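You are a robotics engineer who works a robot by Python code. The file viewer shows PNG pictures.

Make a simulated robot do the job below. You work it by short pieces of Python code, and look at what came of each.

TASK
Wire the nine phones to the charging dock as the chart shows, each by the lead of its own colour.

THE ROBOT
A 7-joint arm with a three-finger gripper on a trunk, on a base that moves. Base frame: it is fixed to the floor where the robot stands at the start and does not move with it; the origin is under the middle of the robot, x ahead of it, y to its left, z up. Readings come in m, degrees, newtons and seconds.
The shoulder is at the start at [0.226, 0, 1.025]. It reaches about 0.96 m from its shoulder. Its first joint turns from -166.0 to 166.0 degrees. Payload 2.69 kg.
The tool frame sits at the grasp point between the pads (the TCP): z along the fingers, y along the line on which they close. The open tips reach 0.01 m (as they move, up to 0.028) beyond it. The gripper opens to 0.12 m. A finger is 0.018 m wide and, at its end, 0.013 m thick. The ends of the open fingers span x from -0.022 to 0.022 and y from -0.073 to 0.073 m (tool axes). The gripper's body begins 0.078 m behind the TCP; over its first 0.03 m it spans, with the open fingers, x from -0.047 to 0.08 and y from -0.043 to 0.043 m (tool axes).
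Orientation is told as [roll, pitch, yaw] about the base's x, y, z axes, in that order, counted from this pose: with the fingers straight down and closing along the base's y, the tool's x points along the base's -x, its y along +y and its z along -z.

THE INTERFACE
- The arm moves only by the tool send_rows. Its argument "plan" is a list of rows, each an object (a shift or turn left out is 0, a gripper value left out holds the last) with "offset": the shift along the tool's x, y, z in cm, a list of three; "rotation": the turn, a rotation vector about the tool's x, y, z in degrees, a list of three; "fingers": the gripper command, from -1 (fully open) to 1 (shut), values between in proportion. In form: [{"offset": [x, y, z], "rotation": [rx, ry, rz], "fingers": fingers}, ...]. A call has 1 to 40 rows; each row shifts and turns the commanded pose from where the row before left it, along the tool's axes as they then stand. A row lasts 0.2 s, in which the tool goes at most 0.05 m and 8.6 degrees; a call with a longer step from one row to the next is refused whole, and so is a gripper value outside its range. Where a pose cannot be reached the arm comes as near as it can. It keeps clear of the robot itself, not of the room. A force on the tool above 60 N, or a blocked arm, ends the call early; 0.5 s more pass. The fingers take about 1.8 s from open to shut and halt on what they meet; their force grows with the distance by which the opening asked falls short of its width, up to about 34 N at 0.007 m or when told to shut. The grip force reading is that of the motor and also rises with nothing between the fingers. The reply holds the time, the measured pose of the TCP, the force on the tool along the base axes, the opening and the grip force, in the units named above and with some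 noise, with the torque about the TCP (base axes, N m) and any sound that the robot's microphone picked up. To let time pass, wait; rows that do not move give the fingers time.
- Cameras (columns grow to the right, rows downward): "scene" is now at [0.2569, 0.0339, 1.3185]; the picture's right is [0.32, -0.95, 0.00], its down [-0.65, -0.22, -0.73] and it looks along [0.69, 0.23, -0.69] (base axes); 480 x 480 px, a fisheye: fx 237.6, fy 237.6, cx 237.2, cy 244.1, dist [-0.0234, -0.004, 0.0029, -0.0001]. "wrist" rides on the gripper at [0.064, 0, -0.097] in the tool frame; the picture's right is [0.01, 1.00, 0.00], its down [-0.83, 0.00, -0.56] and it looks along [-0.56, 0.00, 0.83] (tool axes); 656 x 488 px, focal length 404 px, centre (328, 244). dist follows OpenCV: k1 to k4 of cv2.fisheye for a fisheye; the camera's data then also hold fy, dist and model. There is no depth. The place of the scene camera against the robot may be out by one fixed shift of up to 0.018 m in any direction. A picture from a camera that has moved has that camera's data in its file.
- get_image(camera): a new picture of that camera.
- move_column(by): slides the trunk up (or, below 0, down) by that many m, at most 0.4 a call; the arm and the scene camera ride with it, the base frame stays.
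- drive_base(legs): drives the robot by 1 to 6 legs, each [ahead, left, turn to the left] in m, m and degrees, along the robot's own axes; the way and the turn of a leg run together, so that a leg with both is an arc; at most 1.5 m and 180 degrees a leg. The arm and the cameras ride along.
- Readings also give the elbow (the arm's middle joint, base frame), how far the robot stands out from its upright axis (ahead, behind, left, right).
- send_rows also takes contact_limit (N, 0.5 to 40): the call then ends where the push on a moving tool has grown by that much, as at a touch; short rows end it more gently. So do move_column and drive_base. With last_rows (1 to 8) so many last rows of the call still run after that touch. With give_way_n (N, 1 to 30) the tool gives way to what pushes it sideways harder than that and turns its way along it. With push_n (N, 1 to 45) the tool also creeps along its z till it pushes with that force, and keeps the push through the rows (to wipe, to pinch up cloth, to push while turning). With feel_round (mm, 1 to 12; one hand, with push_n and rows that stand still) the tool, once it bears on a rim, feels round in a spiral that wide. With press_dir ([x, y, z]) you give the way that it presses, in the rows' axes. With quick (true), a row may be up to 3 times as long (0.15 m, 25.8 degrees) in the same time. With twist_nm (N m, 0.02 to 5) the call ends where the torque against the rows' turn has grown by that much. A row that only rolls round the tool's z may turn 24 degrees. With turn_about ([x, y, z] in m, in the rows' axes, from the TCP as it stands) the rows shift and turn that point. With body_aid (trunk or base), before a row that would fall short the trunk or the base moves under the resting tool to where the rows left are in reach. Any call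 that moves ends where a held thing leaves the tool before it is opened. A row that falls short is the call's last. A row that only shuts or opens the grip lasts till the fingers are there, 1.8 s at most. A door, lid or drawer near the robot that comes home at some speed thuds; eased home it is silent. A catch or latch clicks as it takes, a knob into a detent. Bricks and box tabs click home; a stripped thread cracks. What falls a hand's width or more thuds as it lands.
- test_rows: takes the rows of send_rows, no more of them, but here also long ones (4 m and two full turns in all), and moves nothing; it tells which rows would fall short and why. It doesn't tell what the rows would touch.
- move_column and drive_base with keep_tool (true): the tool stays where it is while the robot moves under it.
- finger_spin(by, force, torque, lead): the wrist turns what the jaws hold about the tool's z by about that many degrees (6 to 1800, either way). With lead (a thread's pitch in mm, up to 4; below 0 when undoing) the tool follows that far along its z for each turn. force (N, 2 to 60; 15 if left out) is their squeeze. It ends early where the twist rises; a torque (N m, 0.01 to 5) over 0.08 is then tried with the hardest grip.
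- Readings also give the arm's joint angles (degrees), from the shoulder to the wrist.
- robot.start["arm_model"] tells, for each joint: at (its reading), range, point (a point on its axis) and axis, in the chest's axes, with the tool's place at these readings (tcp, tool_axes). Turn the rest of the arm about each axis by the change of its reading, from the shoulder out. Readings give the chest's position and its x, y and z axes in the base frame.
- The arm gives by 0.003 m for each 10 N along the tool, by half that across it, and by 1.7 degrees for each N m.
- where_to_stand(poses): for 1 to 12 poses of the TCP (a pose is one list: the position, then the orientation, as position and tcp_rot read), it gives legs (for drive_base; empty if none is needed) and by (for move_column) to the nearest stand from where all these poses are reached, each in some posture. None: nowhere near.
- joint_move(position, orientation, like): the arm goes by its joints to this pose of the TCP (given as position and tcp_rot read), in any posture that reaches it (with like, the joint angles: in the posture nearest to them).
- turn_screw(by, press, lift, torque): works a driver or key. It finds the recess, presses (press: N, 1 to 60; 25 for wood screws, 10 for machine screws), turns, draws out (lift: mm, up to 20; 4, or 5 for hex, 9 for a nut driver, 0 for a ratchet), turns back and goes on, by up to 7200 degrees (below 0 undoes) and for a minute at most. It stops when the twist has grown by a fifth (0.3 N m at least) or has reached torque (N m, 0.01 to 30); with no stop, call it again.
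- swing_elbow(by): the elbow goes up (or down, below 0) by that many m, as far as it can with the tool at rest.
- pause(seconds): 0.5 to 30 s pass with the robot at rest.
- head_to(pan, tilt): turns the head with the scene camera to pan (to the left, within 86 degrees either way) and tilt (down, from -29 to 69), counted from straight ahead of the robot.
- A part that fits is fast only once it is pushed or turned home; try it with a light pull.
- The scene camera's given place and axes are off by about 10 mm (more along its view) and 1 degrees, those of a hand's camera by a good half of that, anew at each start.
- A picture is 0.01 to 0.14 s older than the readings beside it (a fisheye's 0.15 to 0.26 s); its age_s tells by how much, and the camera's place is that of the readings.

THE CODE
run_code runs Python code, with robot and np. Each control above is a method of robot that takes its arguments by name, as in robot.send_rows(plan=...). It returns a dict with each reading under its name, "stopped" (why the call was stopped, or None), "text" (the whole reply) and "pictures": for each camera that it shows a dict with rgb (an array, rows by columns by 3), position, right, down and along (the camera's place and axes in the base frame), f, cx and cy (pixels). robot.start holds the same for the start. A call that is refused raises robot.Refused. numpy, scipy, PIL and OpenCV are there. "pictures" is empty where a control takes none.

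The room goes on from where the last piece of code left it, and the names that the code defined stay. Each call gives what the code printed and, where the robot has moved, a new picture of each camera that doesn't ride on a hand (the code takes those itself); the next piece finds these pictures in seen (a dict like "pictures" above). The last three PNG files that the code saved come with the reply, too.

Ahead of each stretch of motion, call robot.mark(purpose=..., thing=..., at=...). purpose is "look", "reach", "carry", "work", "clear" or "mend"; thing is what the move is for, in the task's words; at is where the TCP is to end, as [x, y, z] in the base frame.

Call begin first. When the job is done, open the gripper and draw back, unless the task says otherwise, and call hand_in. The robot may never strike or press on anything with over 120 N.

Request:
begin()

```text
The code runs in /workdir/runs/start0.
clock: 0.0
position: [0.3916, 0.2698, 0.9994]
tcp_rot: [0.0, 0.0, 0.1]
ft_force: [0.2, -0.5, 0.6]
wrist_torque: [-0.01, 0.02, 0.01]
grip_width: 0.12
grasp_force: 0.2
joint angles: [19.9, 122.4, -65.2, 128.0, 129.9, -87.2, 114.4]
elbow: [0.5138, -0.0683, 1.2281]
trunk travel left (down, up): [-0.602, 0.011]
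robot x, y, heading: [-0.0032, 0.0021, 0.2]
stands out: [0.593, 0.306, 0.351, 0.306]
chest position: [0.1256, 0.0006, 1.026]
chest axes: [[1.0, 0.0, 0.0], [0.0, 1.0, 0.0], [0.0, 0.0, 1.0]]
head pan, tilt: [18.6, 43.5]
at 0 s; pictures: scene
```

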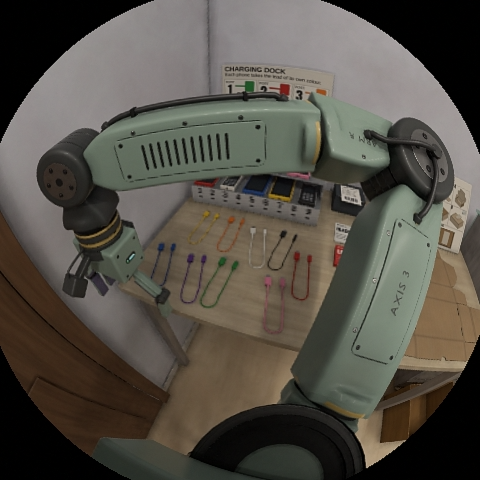

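```python
from PIL import Image
import json
print({k:v for k,v in robot.start.items() if k not in ('pictures','text')})
def cam(name):
    r=robot.get_image(camera=name)
    return r['pictures'][name]
s=cam('scene'); w=cam('wrist')
for p in (s,w): print({k:v for k,v in p.items() if k!='rgb'})
Image.fromarray(s['rgb']).resize((1440,1440),Image.LANCZOS).save('s.png')
Image.fromarray(w['rgb']).save('w.png')
```

```text
{'stopped': None, 'clock': 0.0, 'position': [0.3916, 0.2698, 0.9994], 'tcp_rot': [0.0, 0.0, 0.1], 'ft_force': [0.2, -0.5, 0.6], 'wrist_torque': [-0.01, 0.02, 0.01], 'grip_width': 0.12, 'grasp_force': 0.2, 'joint angles': [19.9, 122.4, -65.2, 128.0, 129.9, -87.2, 114.4], 'elbow': [0.5138, -0.0683, 1.2281], 'trunk travel left (down, up)': [-0.602, 0.011], 'robot x, y, heading': [-0.0032, 0.0021, 0.2], 'stands out': [0.593, 0.306, 0.351, 0.306], 'chest position': [0.1256, 0.0006, 1.026], 'chest axes': [[1.0, 0.0, 0.0], [0.0, 1.0, 0.0], [0.0, 0.0, 1.0]], 'head pan, tilt': [18.6, 43.5], 'arm_model': {'at': [19.85, 122.38, -65.16, 127.95, 129.89, -87.18, 114.36], 'range': [[-164.0, 164.0], [-66.0, 124.0], [-147.0, 147.0], [2.0, 147.0], [-164.0, 164.0], [-115.0, 115.0], [-172.0, 172.0]], 'point': [[0.1, 0.0, 0.1], [0.1, 0.0, 0.0], [0.1858, -0.031, 0.0578], [0.3894, -0.0704, 0.2053], [0.366, 0.0466, 0.2222], [0.2651, 0.2693, 0.21], [0.2651, 0.2692, 0.14]], 'axis': [[0.0, 0.0, -1.0], [-0.3396, -0.9406, 0.0], [0.7943, -0.2868, 0.5356], [-0.5998, -0.23, 0.7664], [-0.4124, 0.9097, -0.0497], [0.9108, 0.4129, -0.0001], [0.0001, -0.0006, -1.0]], 'slides': [False, False, False, False, False, False, False], 'tcp': [0.2651, 0.2691, -0.0254], 'tool_axes': [[-1.0, -0.0005, -0.0001], [-0.0005, 1.0, -0.0006], [0.0001, -0.0006, -1.0]]}}
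{'position': array([0.2569, 0.0339, 1.3185]), 'right': array([ 0.3192, -0.9477,  0.    ]), 'down': array([-0.6525, -0.2198, -0.7252]), 'along': array([ 0.6873,  0.2315, -0.6885]), 'f': 237.6, 'cx': 237.2, 'cy': 244.1, 'fy': 237.6, 'dist': array([-0.0234, -0.004 ,  0.0029, -0.0001]), 'model': 'fisheye', 'age_s': 0.188}
{'position': array([0.3272, 0.2692, 1.0965]), 'right': array([-5.2e-03,  1.0e+00, -9.0e-04]), 'down': array([0.8312, 0.0048, 0.5558]), 'along': array([ 0.5558,  0.0022, -0.8313]), 'f': 404.4, 'cx': 328.0, 'cy': 244.0, 'age_s': 0.113}
at 0 s; pictures: s.png, w.png
```

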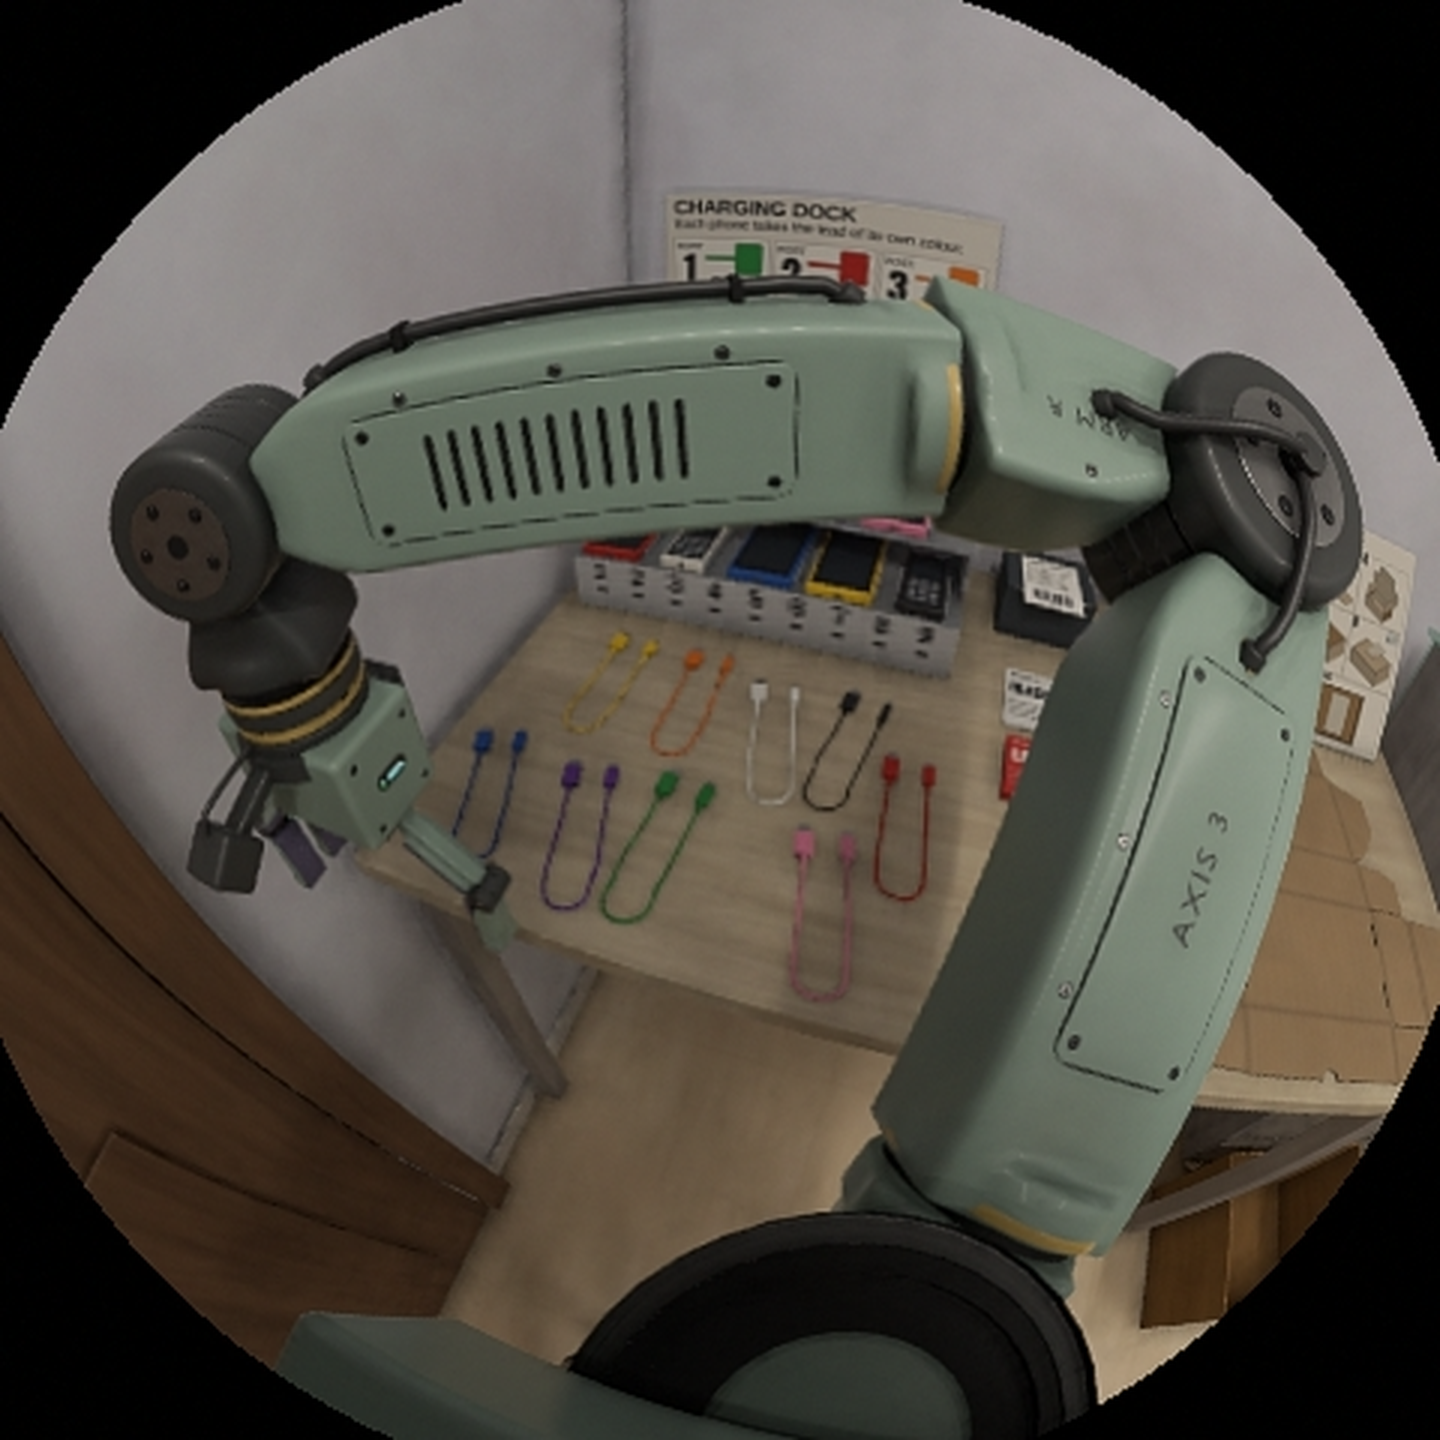

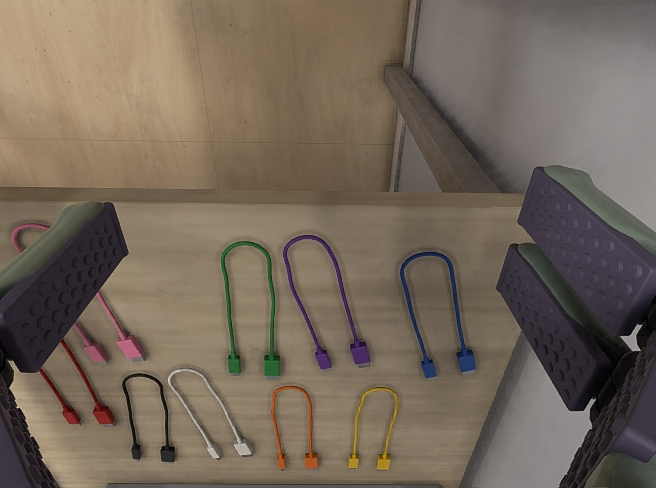

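```python
import cv2
from scipy.spatial.transform import Rotation as Rot
def ray(p,u,v):
    if p.get('model')=='fisheye':
        K=np.array([[p['f'],0,p['cx']],[0,p['fy'],p['cy']],[0,0,1]])
        x,y=cv2.fisheye.undistortPoints(np.array([[[u,v]]],float),K,np.array(p['dist'],float))[0,0]
    else:
        x,y=(u-p['cx'])/p['f'],(v-p['cy'])/p['f']
    d=np.array(p['right'])*x+np.array(p['down'])*y+np.array(p['along'])
    return np.array(p['position'],float),d/np.linalg.norm(d)
def proj(p,X):
    d=np.array(X,float)-p['position']
    c=np.array([d@p['right'],d@p['down'],d@p['along']])
    if p.get('model')=='fisheye':
        K=np.array([[p['f'],0,p['cx']],[0,p['fy'],p['cy']],[0,0,1]])
        return cv2.fisheye.projectPoints(c.reshape(1,1,3),np.zeros(3),np.zeros(3),K,np.array(p['dist'],float))[0][0,0]
    return np.array([p['cx']+p['f']*c[0]/c[2],p['cy']+p['f']*c[1]/c[2]])
def tri(*rays):
    A=np.zeros((3,3));b=np.zeros(3)
    for o,d in rays:
        M=np.eye(3)-np.outer(d,d);A+=M;b+=M@o
    X=np.linalg.solve(A,b)
    return X,[round(float(np.linalg.norm(np.cross(X-o,d)))*1000,1) for o,d in rays]
def onz(p,u,v,z):
    o,d=ray(p,u,v);return o+d*(z-o[2])/d[2]
np.set_printoptions(precision=4,suppress=True,linewidth=150)
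s0,w0=s,w
pairs={'blueA':((483,741),(466,360)),'blueC':((520,740),(429,367)),'purA':((572,775),(360,352)),'purC':((611,776),(323,358)),
'grA':((667,784),(272,365)),'grC':((706,795),(234,364)),'pinkA':((804,842),(130,347)),'pinkC':((848,847),(95,352)),'redA':((890,769),(103,415)),'redC':((929,775),(71,415)),
'blkA':((849,702),(168,454)),'whA':((759,690),(243,449)),'orA':((693,659),(311,460)),'yeA':((619,641),(384,462))}
for k,(a,b) in pairs.items():
    print(k,*tri(ray(s,a[0]/3-.33,a[1]/3-.33),ray(w,*b)))
Image.fromarray(s['rgb'][150:260,170:340]).resize((1360,880),Image.LANCZOS).save('s.png')
Image.fromarray(w['rgb'][::-1,::-1][0:300,100:656]).resize((1668,900),Image.LANCZOS).save('w.png')
```

```text
blueA [0.6585 0.4156 0.8225] [6.4, 6.4]
blueC [0.6758 0.3811 0.818 ] [6.9, 6.9]
purA [0.6459 0.3053 0.8235] [5.8, 5.8]
purC [0.6558 0.2683 0.8239] [6.6, 6.6]
grA [0.6651 0.2153 0.8238] [5.3, 5.3]
grC [0.6636 0.1764 0.824 ] [5.3, 5.3]
pinkA [0.6369 0.0777 0.8258] [5.2, 5.2]
pinkC [0.6455 0.0396 0.824 ] [4.5, 4.5]
redA [0.7486 0.0176 0.8263] [5.2, 5.2]
redC [ 0.7541 -0.0217  0.8238] [6.1, 6.1]
blkA [0.8323 0.0738 0.826 ] [6.3, 6.3]
whA [0.8197 0.1694 0.8263] [6.3, 6.3]
orA [0.8488 0.2537 0.8249] [7.4, 7.4]
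yeA [0.8581 0.3489 0.8222] [7.6, 7.6]
at 0 s; pictures: s.png, w.png
```

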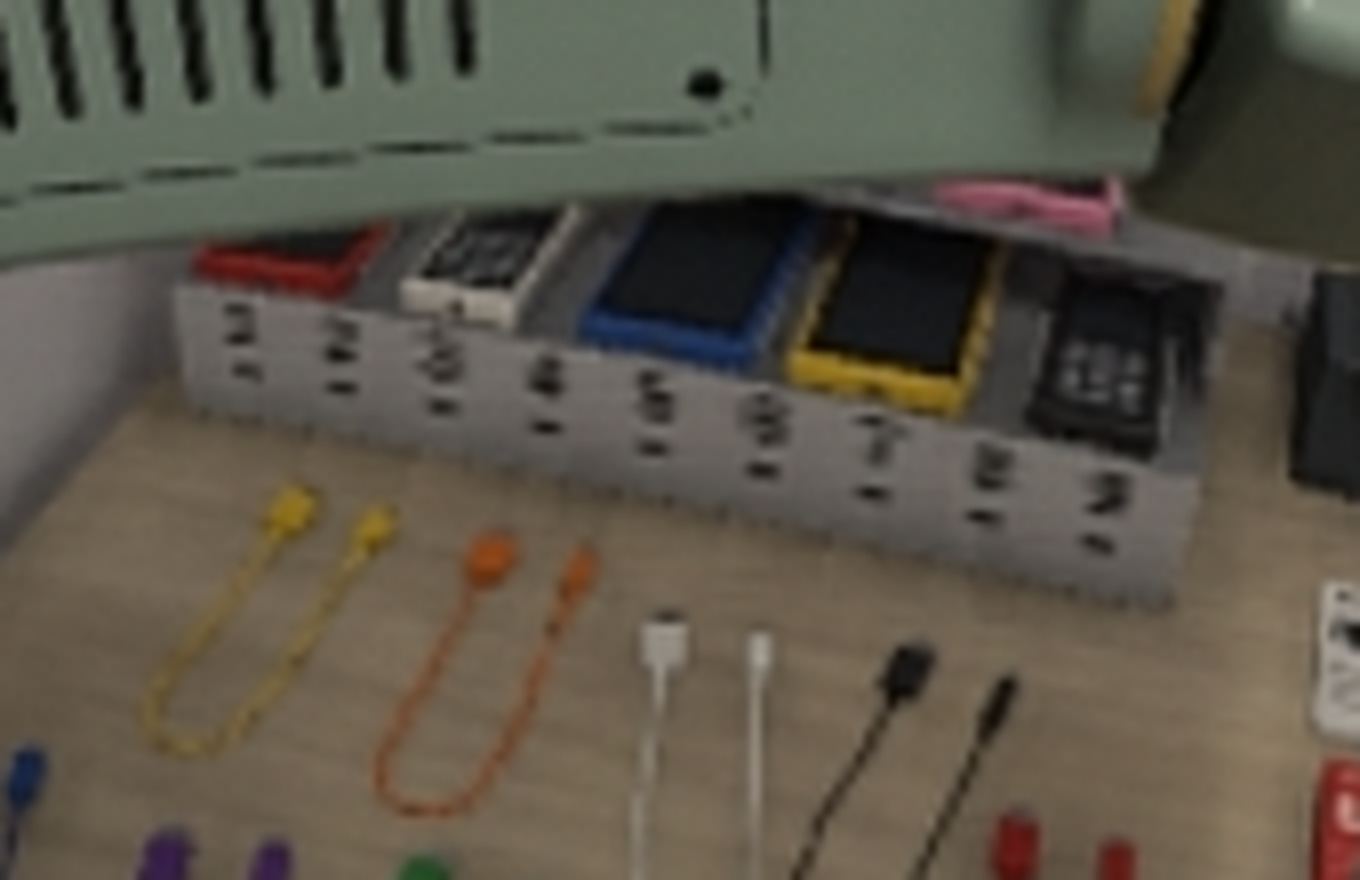

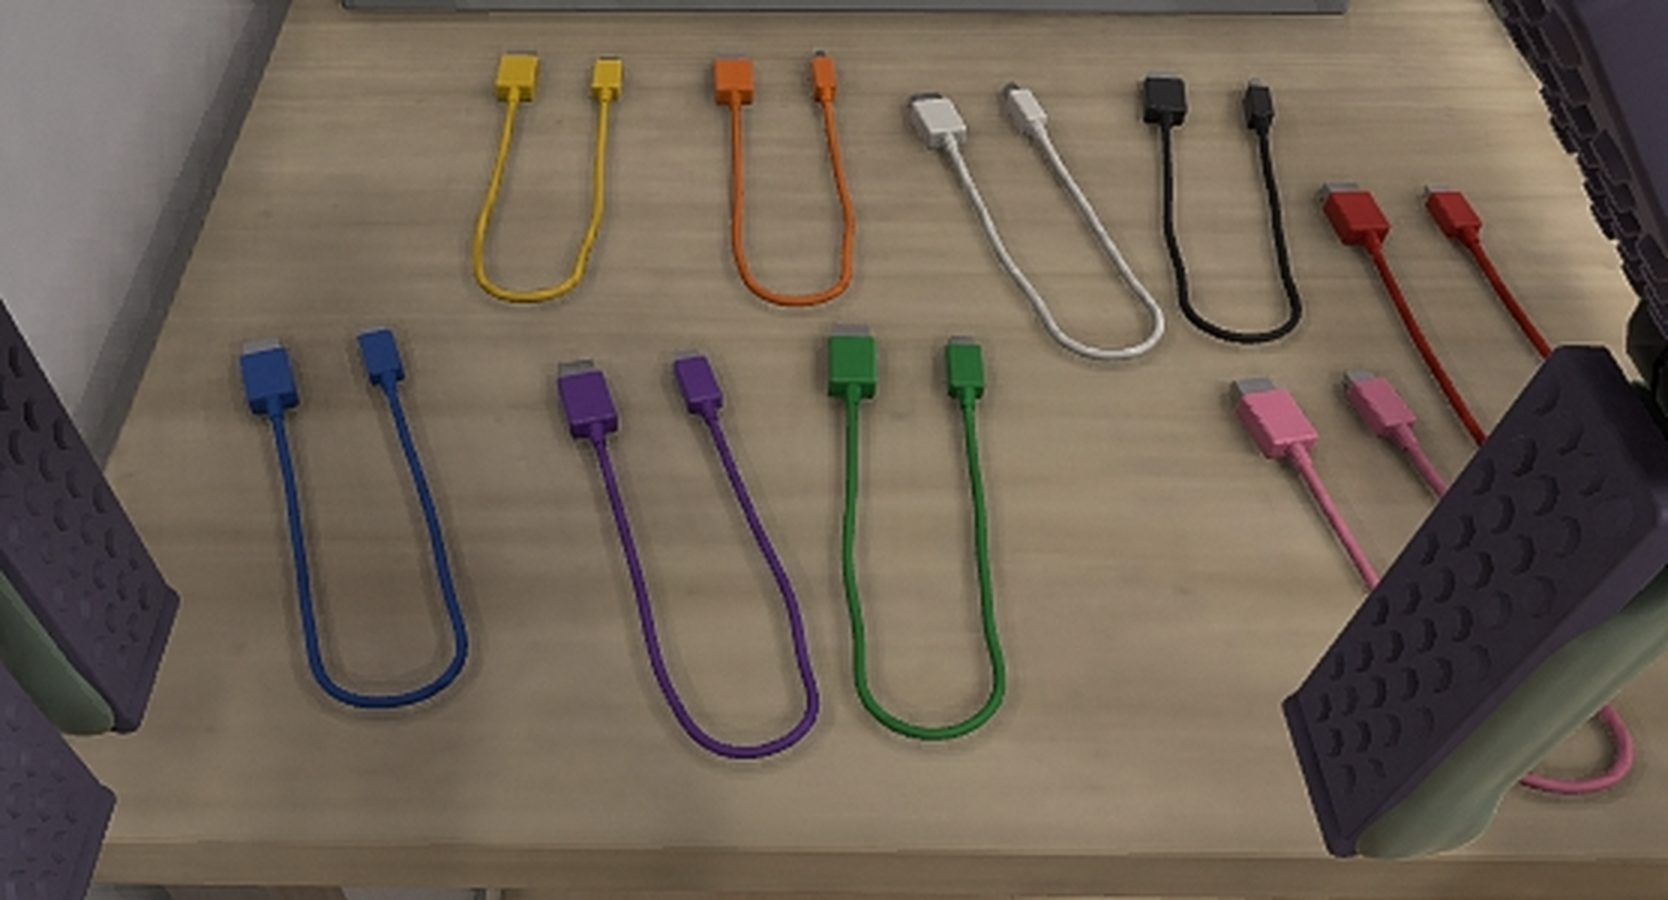

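```python
for n,uv,z in [('leg foot',(386,68),0),('leg foot2',(402,66),0),('wall floor',(409,5),0),('wall floor',(391,188),0),('edge L',(520,207),.815),('edge R',(130,203),.815),('table left',(520,335),.815),('table left',(460,485),.815),('dock l',(441,485),.815),('dock r',(107,484),.815)]:
    print(n,onz(w,*uv,z))
for n,uv,z in [('door foot',(508,1195),0),('door foot',(440,1305),0),('leg',(560,1095),0),('edge',(560,945),.815),('edge',(890,1045),.815),('dock l',(578,602),.815),('dock r',(948,676),.815)]:
    print(n,onz(s,uv[0]/3,uv[1]/3,z))
poses=[[0.91,0.42,0.86,0,0,0],[0.91,0.0,0.86,0,0,0],[0.63,0.04,0.84,0,0,0],[0.65,0.41,0.84,0,0,0],[0.98,0.38,0.96,0,0,0],[0.98,0.04,0.96,0,0,0]]
print(robot.where_to_stand(poses=poses)['text'])
```

```text
leg foot [0.5247 0.4158 0.    ]
leg foot2 [0.5198 0.4557 0.    ]
wall floor [0.3872 0.4579 0.    ]
wall floor [0.8582 0.4591 0.    ]
edge L [0.4794 0.4212 0.815 ]
edge R [0.4776 0.1144 0.815 ]
table left [0.6221 0.4596 0.815 ]
table left [0.9176 0.4557 0.815 ]
dock l [0.9178 0.4293 0.815 ]
dock r [ 0.9183 -0.035   0.815 ]
door foot [0.3118 0.4385 0.    ]
door foot [0.0474 0.4631 0.    ]
leg [0.54  0.431 0.   ]
edge [0.483  0.2397 0.815 ]
edge [ 0.4796 -0.0322  0.815 ]
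dock l [0.9387 0.4483 0.815 ]
dock r [ 0.9389 -0.0289  0.815 ]
legs: [[0.3, 0.075, 0.0]]
by: -0.2
at 0 s; pictures: scene
```

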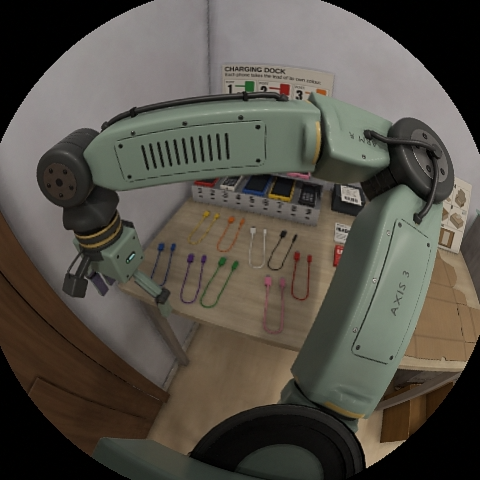

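```python
R0=np.diag([-1.,1.,-1.])
def RR(rpy): return Rot.from_euler('xyz',rpy,degrees=True).as_matrix()@R0
def rpy_of(R): return Rot.from_matrix(R@R0.T).as_euler('xyz',degrees=True)
last=robot.start
cmd={'p':np.array(last['position']),'R':RR(last['tcp_rot']),'f':-1.0}
def fing(width): return float(np.clip(1-2*width/0.12,-1,1))
def show(r):
    print('t',r['clock'],'p',r['position'],'rot',r['tcp_rot'],'F',r['ft_force'],'T',r['wrist_torque'],'w',r['grip_width'],r['grasp_force'],'stop',r['stopped'])
def mkrows(poses,p=None,R=None):
    p=cmd['p'] if p is None else p; R=cmd['R'] if R is None else R
    rows=[]
    for q,Q,f in poses:
        row={'offset':[float(x) for x in R.T@(q-p)*100],'rotation':[float(x) for x in Rot.from_matrix(R.T@Q).as_rotvec(degrees=True)]}
        if f is not None: row['fingers']=float(f)
        rows.append(row);p,R=q,Q
    return rows
def path(wps,step=0.04,astep=7.0,blend=0.03,f=None,ease=True):
    """wps: list of (pos,rpy or R or None). rounded polyline, eased ends"""
    P=[cmd['p']];Q=[cmd['R']]
    for p,o in wps:
        P.append(np.array(p,float)); Q.append(Q[-1] if o is None else (o if np.ndim(o)==2 else RR(o)))
    rv=[Rot.from_matrix(q@Q[0].T).as_rotvec(degrees=True) for q in Q]
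    V=np.array([np.r_[p,r*step/astep] for p,r in zip(P,rv)])
    pts=[V[0]]
    for i in range(1,len(V)-1):
        a,b,c=V[i-1],V[i],V[i+1]
        la,lc=np.linalg.norm(b-a),np.linalg.norm(c-b)
        if la<1e-9 or lc<1e-9: continue
        d=min(blend,la/2,lc/2); A=b+(a-b)*d/la; C=b+(c-b)*d/lc
        for t in np.linspace(0,1,9): pts.append((1-t)**2*A+2*t*(1-t)*b+t*t*C)
    pts.append(V[-1]); pts=np.array(pts)
    dd=np.diff(pts,axis=0); seg=np.maximum(np.linalg.norm(dd[:,:3],axis=1),np.linalg.norm(dd[:,3:],axis=1))+1e-12
    S=np.r_[0,np.cumsum(seg)];L=S[-1]
    if ease:
        n=1
        while True:
            wgt=np.minimum(np.minimum(np.arange(n)+.7,np.arange(n)[::-1]+.5)/2,1)
            if L*wgt.max()/wgt.sum()<=step: break
            n+=1
    else:
        n=max(1,int(np.ceil(L/step-1e-6)));wgt=np.ones(n)
    ss=np.cumsum(wgt)/wgt.sum()*L
    out=[]
    for x in ss:
        v=np.array([np.interp(x,S,pts[:,k]) for k in range(6)])
        out.append((v[:3],Rot.from_rotvec(v[3:]*astep/step,degrees=True).as_matrix()@Q[0],f))
    return out
def sync(r):
    global last
    last=r;cmd['p']=np.array(r['position']);cmd['R']=RR(r['tcp_rot'])
def run(poses,quiet=False,**kw):
    global last
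    r=robot.send_rows(plan=mkrows(poses),**kw);last=r
    for q in poses:
        if q[2] is not None: cmd['f']=q[2]
    if r['stopped'] or any(k in kw for k in('push_n','give_way_n','feel_round')): sync(r)
    else: cmd['p'],cmd['R']=poses[-1][0],poses[-1][1]
    if not quiet: show(r)
    return r
def upright(p): return p['rgb'][::-1,::-1]
ps=path([([0.53,0.11,1.0],[0,-38,0])])
print(robot.test_rows(plan=mkrows(ps))['text'])
robot.mark(purpose='look',thing='chart and charging dock',at=[0.69,0.20,1.0])
r=run(ps);print(r['text'])
```

```text
would fall short: row 7, 8 (row 7: joint 4 at its end (1 is at the shoulder); short by 0.026 m and 5.0 degrees; the last pose is in reach with the trunk moved by -0.05 m; with body_aid the robot looks for a place from which the rows are in reach)
t 1.8 p [0.509, 0.1373, 1.0007] rot [0.1, -31.6, -0.1] F [0.0, -0.5, 0.3] T [-0.03, 0.0, -0.02] w 0.12 0.0 stop None
clock: 1.8
position: [0.509, 0.1373, 1.0007]
tcp_rot: [0.1, -31.6, -0.1]
ft_force: [0.0, -0.5, 0.3]
wrist_torque: [-0.03, 0.0, -0.02]
grip_width: 0.12
grasp_force: 0.0
joint angles: [45.2, 111.4, -52.8, 146.7, 101.9, -100.0, 106.2]
elbow: [0.4761, -0.2121, 1.1747]
out of reach, approached as far as the arm can: row 7 (row 7: joint 4 at its end (1 is at the shoulder); short by 0.027 m and 5.0 degrees)
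joints allow a turn about the tool's z of: [70.0, -280.0]
trunk travel left (down, up): [-0.602, 0.011]
robot x, y, heading: [-0.0032, 0.0021, 0.2]
stands out: [0.553, 0.306, 0.306, 0.306]
chest position: [0.1257, 0.0008, 1.0261]
chest axes: [[1.0, 0.0001, -0.0001], [-0.0001, 1.0, -0.0002], [0.0001, 0.0002, 1.0]]
head pan, tilt: [18.6, 43.5]
at 2 s; pictures: scene
```

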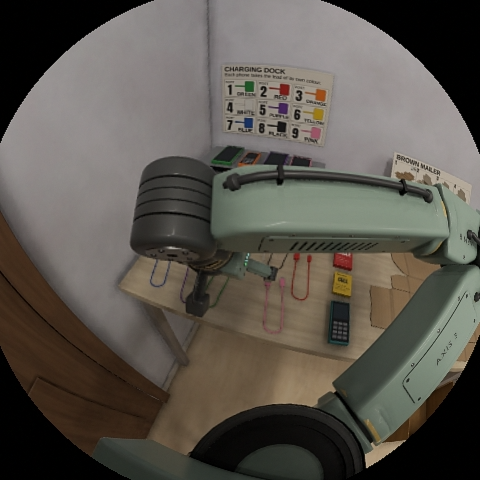

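```python
sync(r)
s1=cam('scene'); w1=cam('wrist')
Image.fromarray(s1['rgb'][55:185,205:345]).resize((1120,1040),Image.LANCZOS).save('chart.png')
r=robot.drive_base(legs=[[0.16,0.08,0]]);sync(r);print(r['text'])
w2=cam('wrist')
Image.fromarray(upright(w1)).resize((1312,976),Image.LANCZOS).save('w1.png')
Image.fromarray(upright(w2)).resize((1312,976),Image.LANCZOS).save('w2.png')
```

```text
clock: 3.5
position: [0.6658, 0.2152, 1.0011]
tcp_rot: [0.0, -31.6, -0.1]
ft_force: [0.7, -0.5, -0.5]
wrist_torque: [-0.05, 0.04, 0.01]
grip_width: 0.12
grasp_force: 0.1
joint angles: [45.0, 111.6, -52.8, 146.7, 102.0, -100.0, 106.5]
elbow: [0.6353, -0.13, 1.1801]
trunk travel left (down, up): [-0.602, 0.011]
robot x, y, heading: [0.1573, 0.0741, 0.1]
stands out: [0.553, 0.306, 0.306, 0.306]
chest position: [0.2838, 0.078, 1.0262]
chest axes: [[1.0, 0.0001, -0.0003], [-0.0001, 1.0, -0.0002], [0.0003, 0.0002, 1.0]]
head pan, tilt: [18.6, 43.5]
at 3 s; pictures: scene, chart.png, w1.png, w2.png
```

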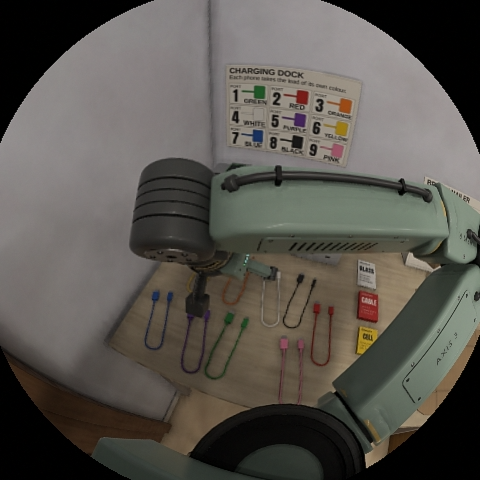

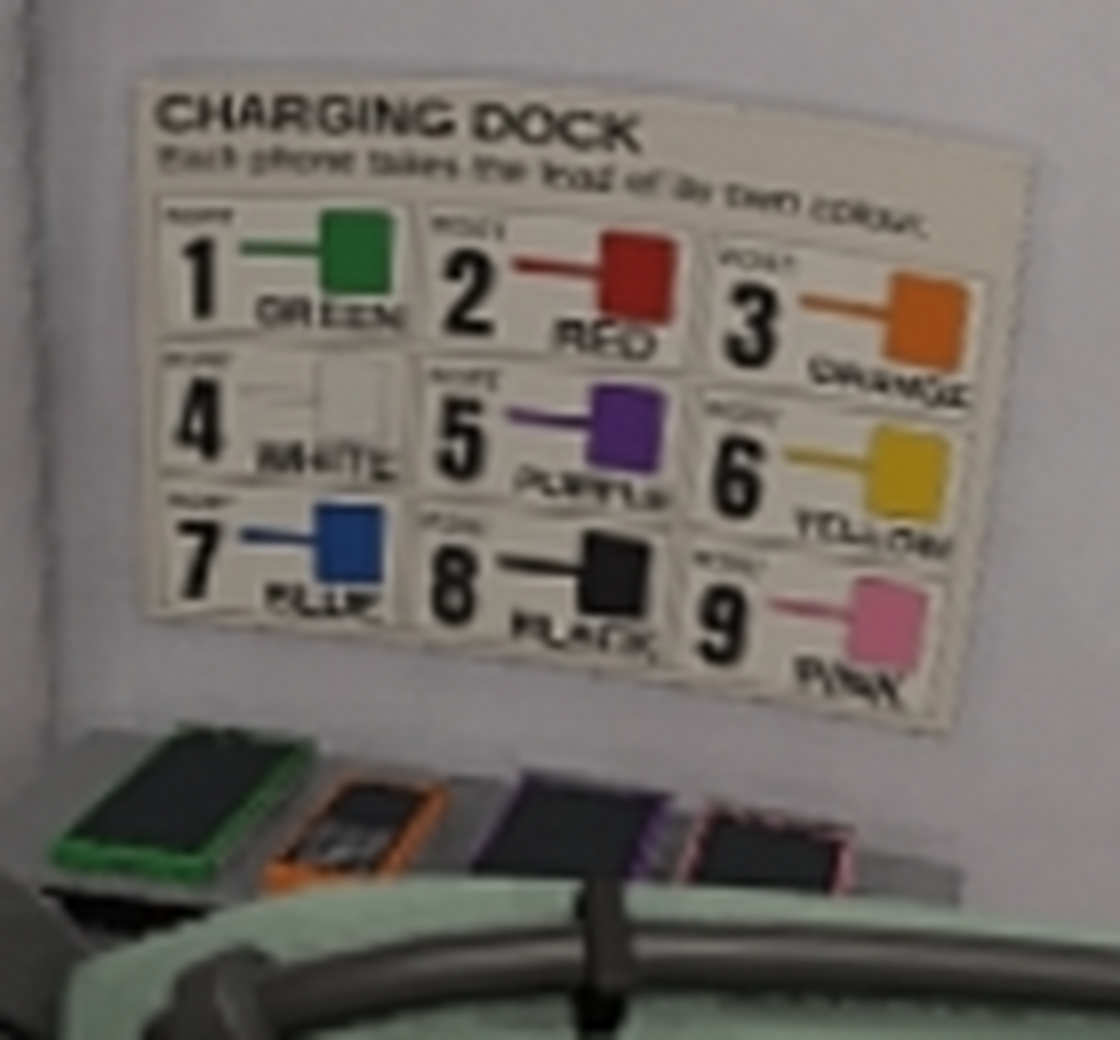

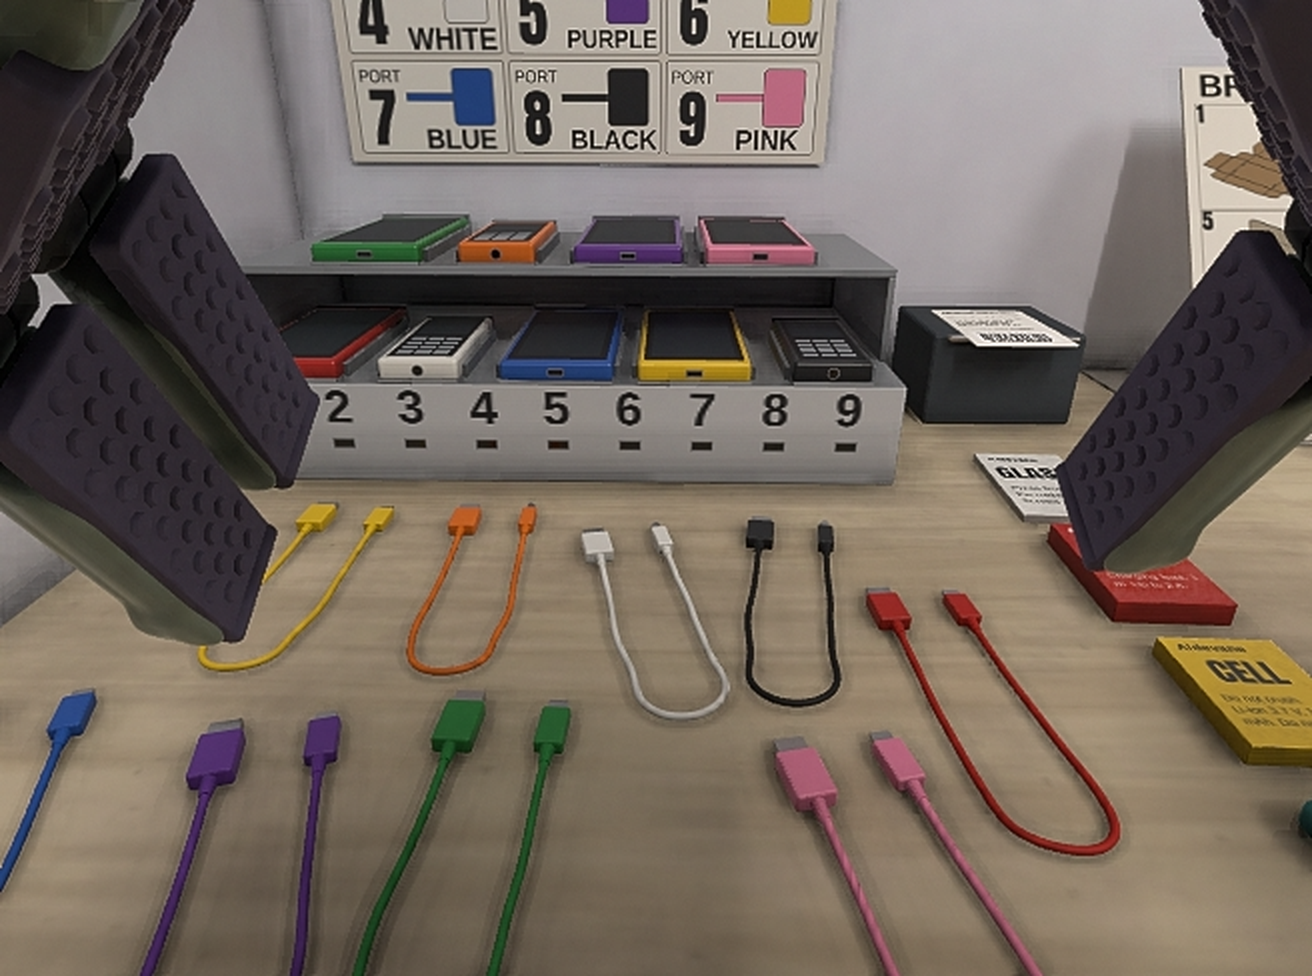

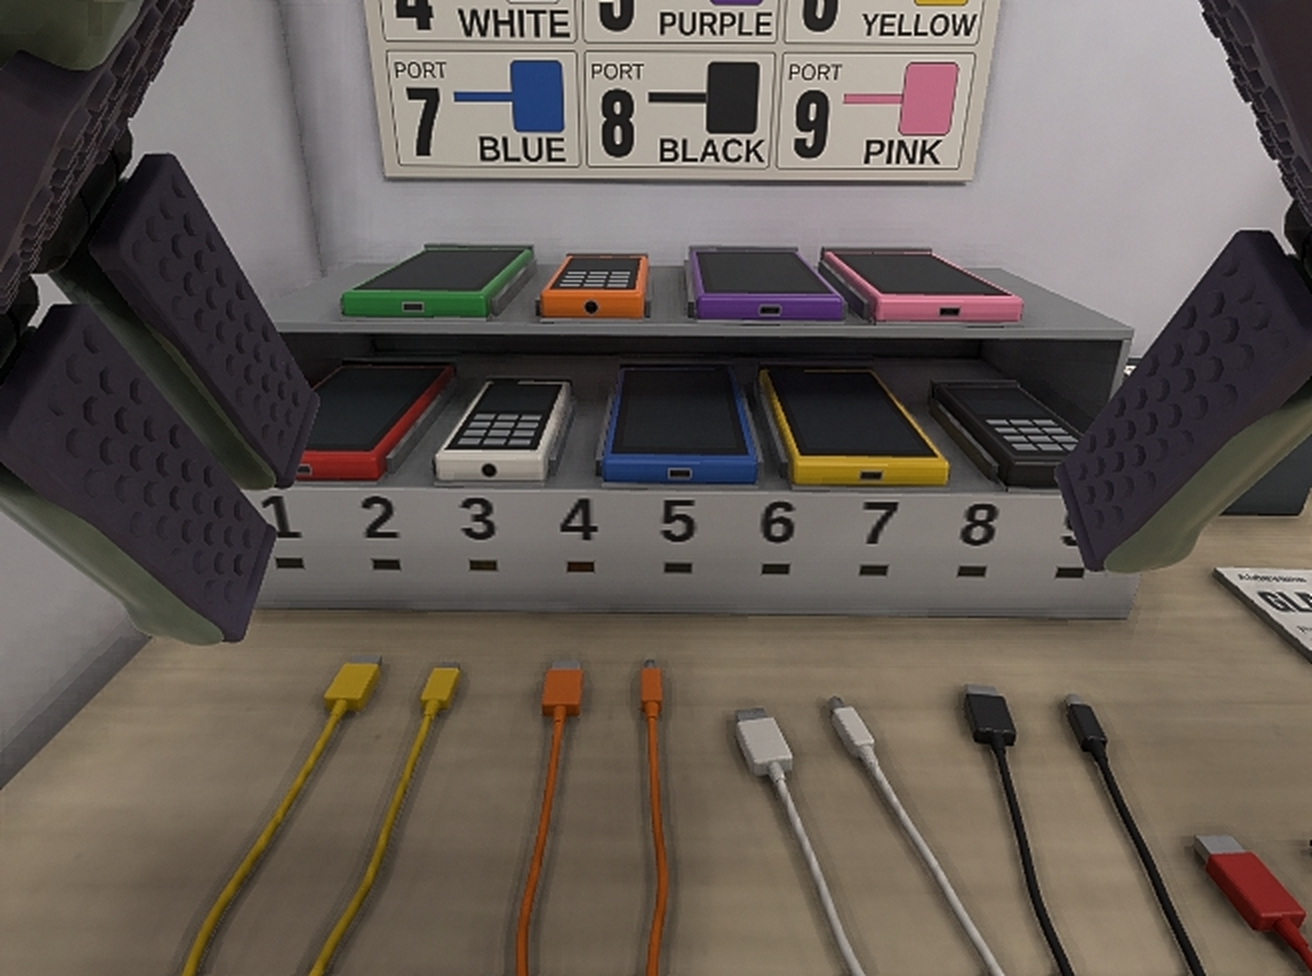

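```python
def U2(U,V): return 656-(U+.5)/2,488-(V+.5)/2
pp={'2':((344,443),(386,564)),'3':((415,443),(483,565)),'4':((486,444),(580,567)),'5':((558,444),(678,568)),'6':((629,445),(776,569)),'7':((701,446),(874,570)),'8':((773,446),(971,571)),'9':((845,447),(1069,572)),
'white':((417,370),(488,470)),'blue':((555,372),(679,473)),'yellow':((695,373),(871,475)),
'green':((364,254),(412,306)),'orange':((496,254),(591,307)),'purple':((628,256),(769,310)),'pink':((760,257),(949,311)),
'shelf R':((897,270),(1133,329)),'dock bot R':((893,484),(1131,617)),'chart bl':((353,162),(386,178)),'chart br':((823,164),(972,181))}
for k,(a,b) in pp.items(): print(k,*tri(ray(w1,*U2(*a)),ray(w2,*U2(*b))))
pl={'yeA':((384,462),(317,517),(352,684)),'yeC':((353,462),(379,517),(441,686)),'orA':((311,460),(464,520),(562,689)),'orC':((281,461),(528,519),(651,690)),'whA':((243,449),(597,546),(763,744)),'whC':((213,451),(662,539),(852,729)),'bkA':((168,454),(759,533),(989,718)),'bkC':((136,452),(825,538),(1086,727))}
for k,(a,b,c) in pl.items(): print(k,*tri(ray(w0,*a),ray(w1,*U2(*b)),ray(w2,*U2(*c))))
def crop(p,box,k=6,name='c.png'):
    im=Image.fromarray(upright(p)).crop(box); im=im.resize((im.width*k,im.height*k),Image.BICUBIC); im.save(name); return im
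crop(w2,(130,130,360,380),5,'c1.png');crop(w2,(340,130,570,380),5,'c2.png');crop(w1,(20,330,300,420),5,'c3.png')
```

```text
2 [0.8886 0.34   0.8577] [1.2, 1.2]
3 [0.89   0.2947 0.8569] [1.5, 1.5]
4 [0.8922 0.2493 0.8551] [1.7, 1.7]
5 [0.8942 0.2027 0.854 ] [2.1, 2.1]
6 [0.8955 0.1561 0.8529] [1.9, 1.9]
7 [0.8977 0.1086 0.8514] [1.9, 1.9]
8 [0.8994 0.0609 0.8504] [2.3, 2.3]
9 [0.9005 0.0129 0.8494] [2.3, 2.3]
white [0.8938 0.2889 0.9043] [1.8, 1.8]
blue [0.9013 0.203  0.9004] [2.0, 2.0]
yellow [0.906  0.1132 0.8981] [2.3, 2.3]
green [0.9442 0.3295 0.9673] [1.9, 1.9]
orange [0.9617 0.2463 0.9641] [2.2, 2.2]
purple [0.9677 0.1574 0.9619] [2.3, 2.3]
pink [0.966  0.0674 0.9618] [2.1, 2.1]
shelf R [ 0.9644 -0.0261  0.9535] [2.2, 2.2]
dock bot R [ 0.8984 -0.0219  0.8243] [1.5, 1.5]
chart bl [1.1255 0.3913 1.0135] [2.6, 2.6]
chart br [ 1.1754 -0.0102  1.0099] [2.7, 2.7]
yeA [0.8355 0.3419 0.8293] [2.0, 2.0, 1.2]
yeC [0.8318 0.303  0.8313] [2.0, 1.9, 1.3]
orA [0.8304 0.2518 0.8303] [2.8, 1.7, 2.1]
orC [0.8314 0.2144 0.8304] [2.0, 2.1, 2.3]
whA [0.8    0.1711 0.8308] [1.3, 1.3, 2.6]
whC [0.8103 0.1341 0.8289] [2.4, 1.6, 3.0]
bkA [0.8183 0.0774 0.8283] [2.1, 1.9, 2.6]
bkC [0.8148 0.0393 0.8273] [2.4, 1.6, 2.9]
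at 3 s; pictures: c1.png, c2.png, c3.png
```

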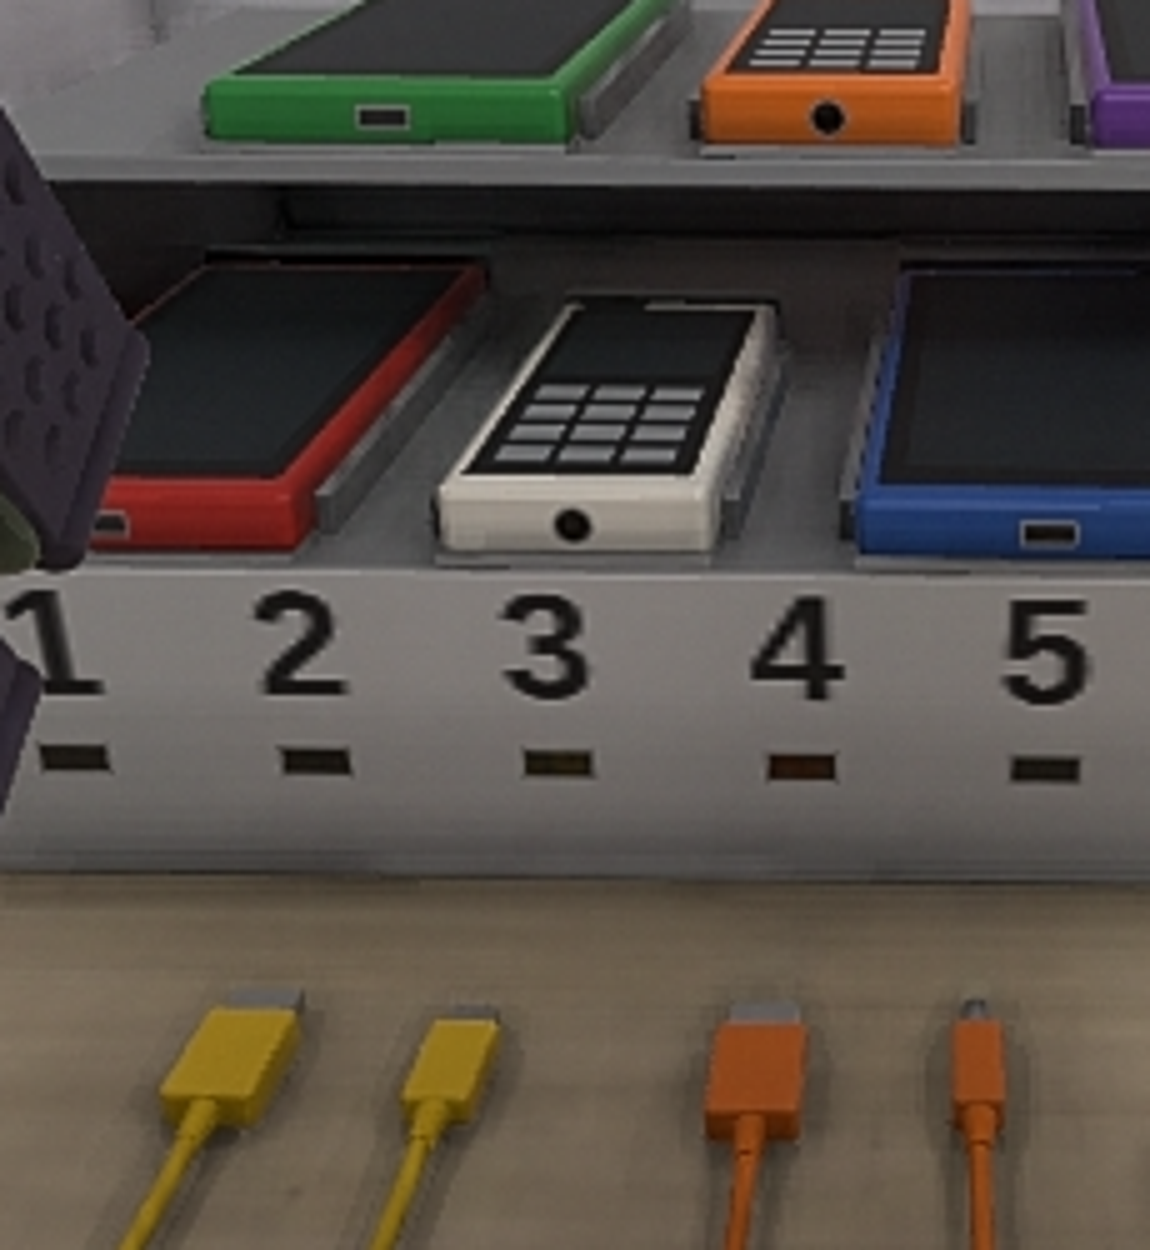

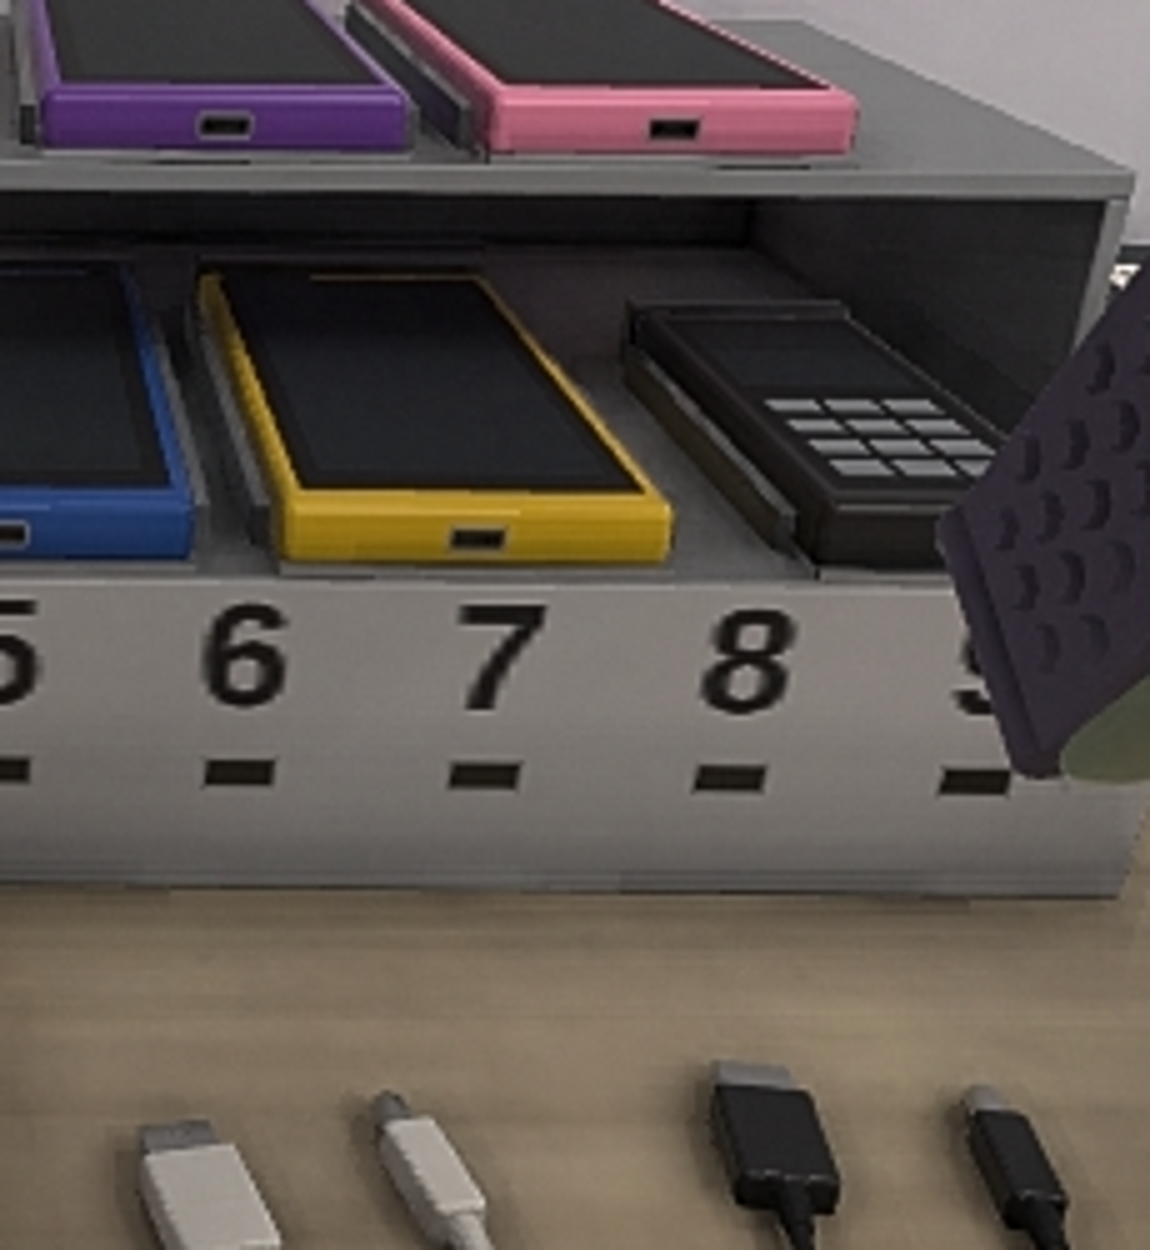

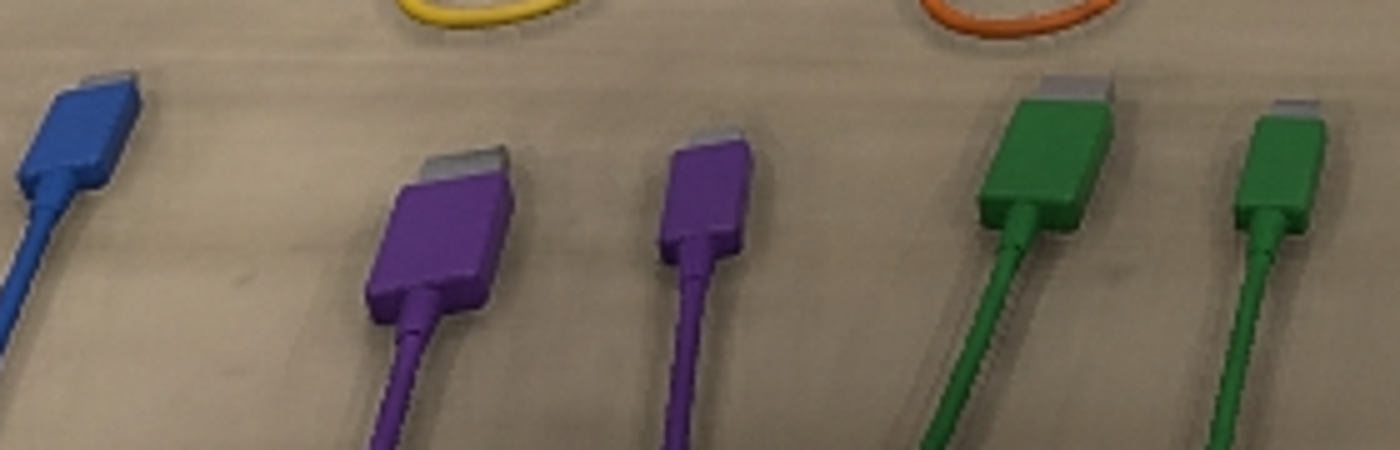

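```python
views={}
def snap(name=None,n=6):
    rs=[robot.get_image(camera='wrist') for _ in range(n)]
    ps=[r['pictures']['wrist'] for r in rs]
    v=dict(ps[-1]); v['rgb']=np.mean([p['rgb'] for p in ps],axis=0).round().astype(np.uint8)
    for k in('position','right','down','along'): v[k]=np.mean([p[k] for p in ps],axis=0)
    v['sd']=np.std([p['position'] for p in ps],axis=0); v['sda']=np.std([p['along'] for p in ps],axis=0)
    if 'position' in rs[0]:
        v['tp']=np.mean([r['position'] for r in rs],axis=0); v['trot']=np.mean([r['tcp_rot'] for r in rs],axis=0); v['w']=np.mean([r['grip_width'] for r in rs])
        v['F']=np.mean([r['ft_force'] for r in rs],axis=0)
    v['keys']=list(rs[0].keys())
    if name: views[name]=v
    return v
v=snap('look',8)
print({k:x for k,x in v.items() if k!='rgb'})
print(robot.get_image(camera='wrist')['text'])
ps=path([([0.75,0.235,0.965],[0,-15,0]),([0.81,0.25,0.90],[0,0,0])])
print(robot.test_rows(plan=mkrows(ps))['text'])
```

```text
{'position': array([0.5592, 0.2148, 1.0478]), 'right': array([-0.002 ,  1.    , -0.0027]), 'down': array([0.416 , 0.0033, 0.9094]), 'along': array([ 0.9094,  0.0007, -0.416 ]), 'f': 404.4, 'cx': 328.0, 'cy': 244.0, 'age_s': 0.111, 'sd': array([0., 0., 0.]), 'sda': array([0., 0., 0.]), 'keys': ['stopped', 'text', 'taken', 'pictures']}
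taken
every row is in reach
at 3 s; pictures: scene
```

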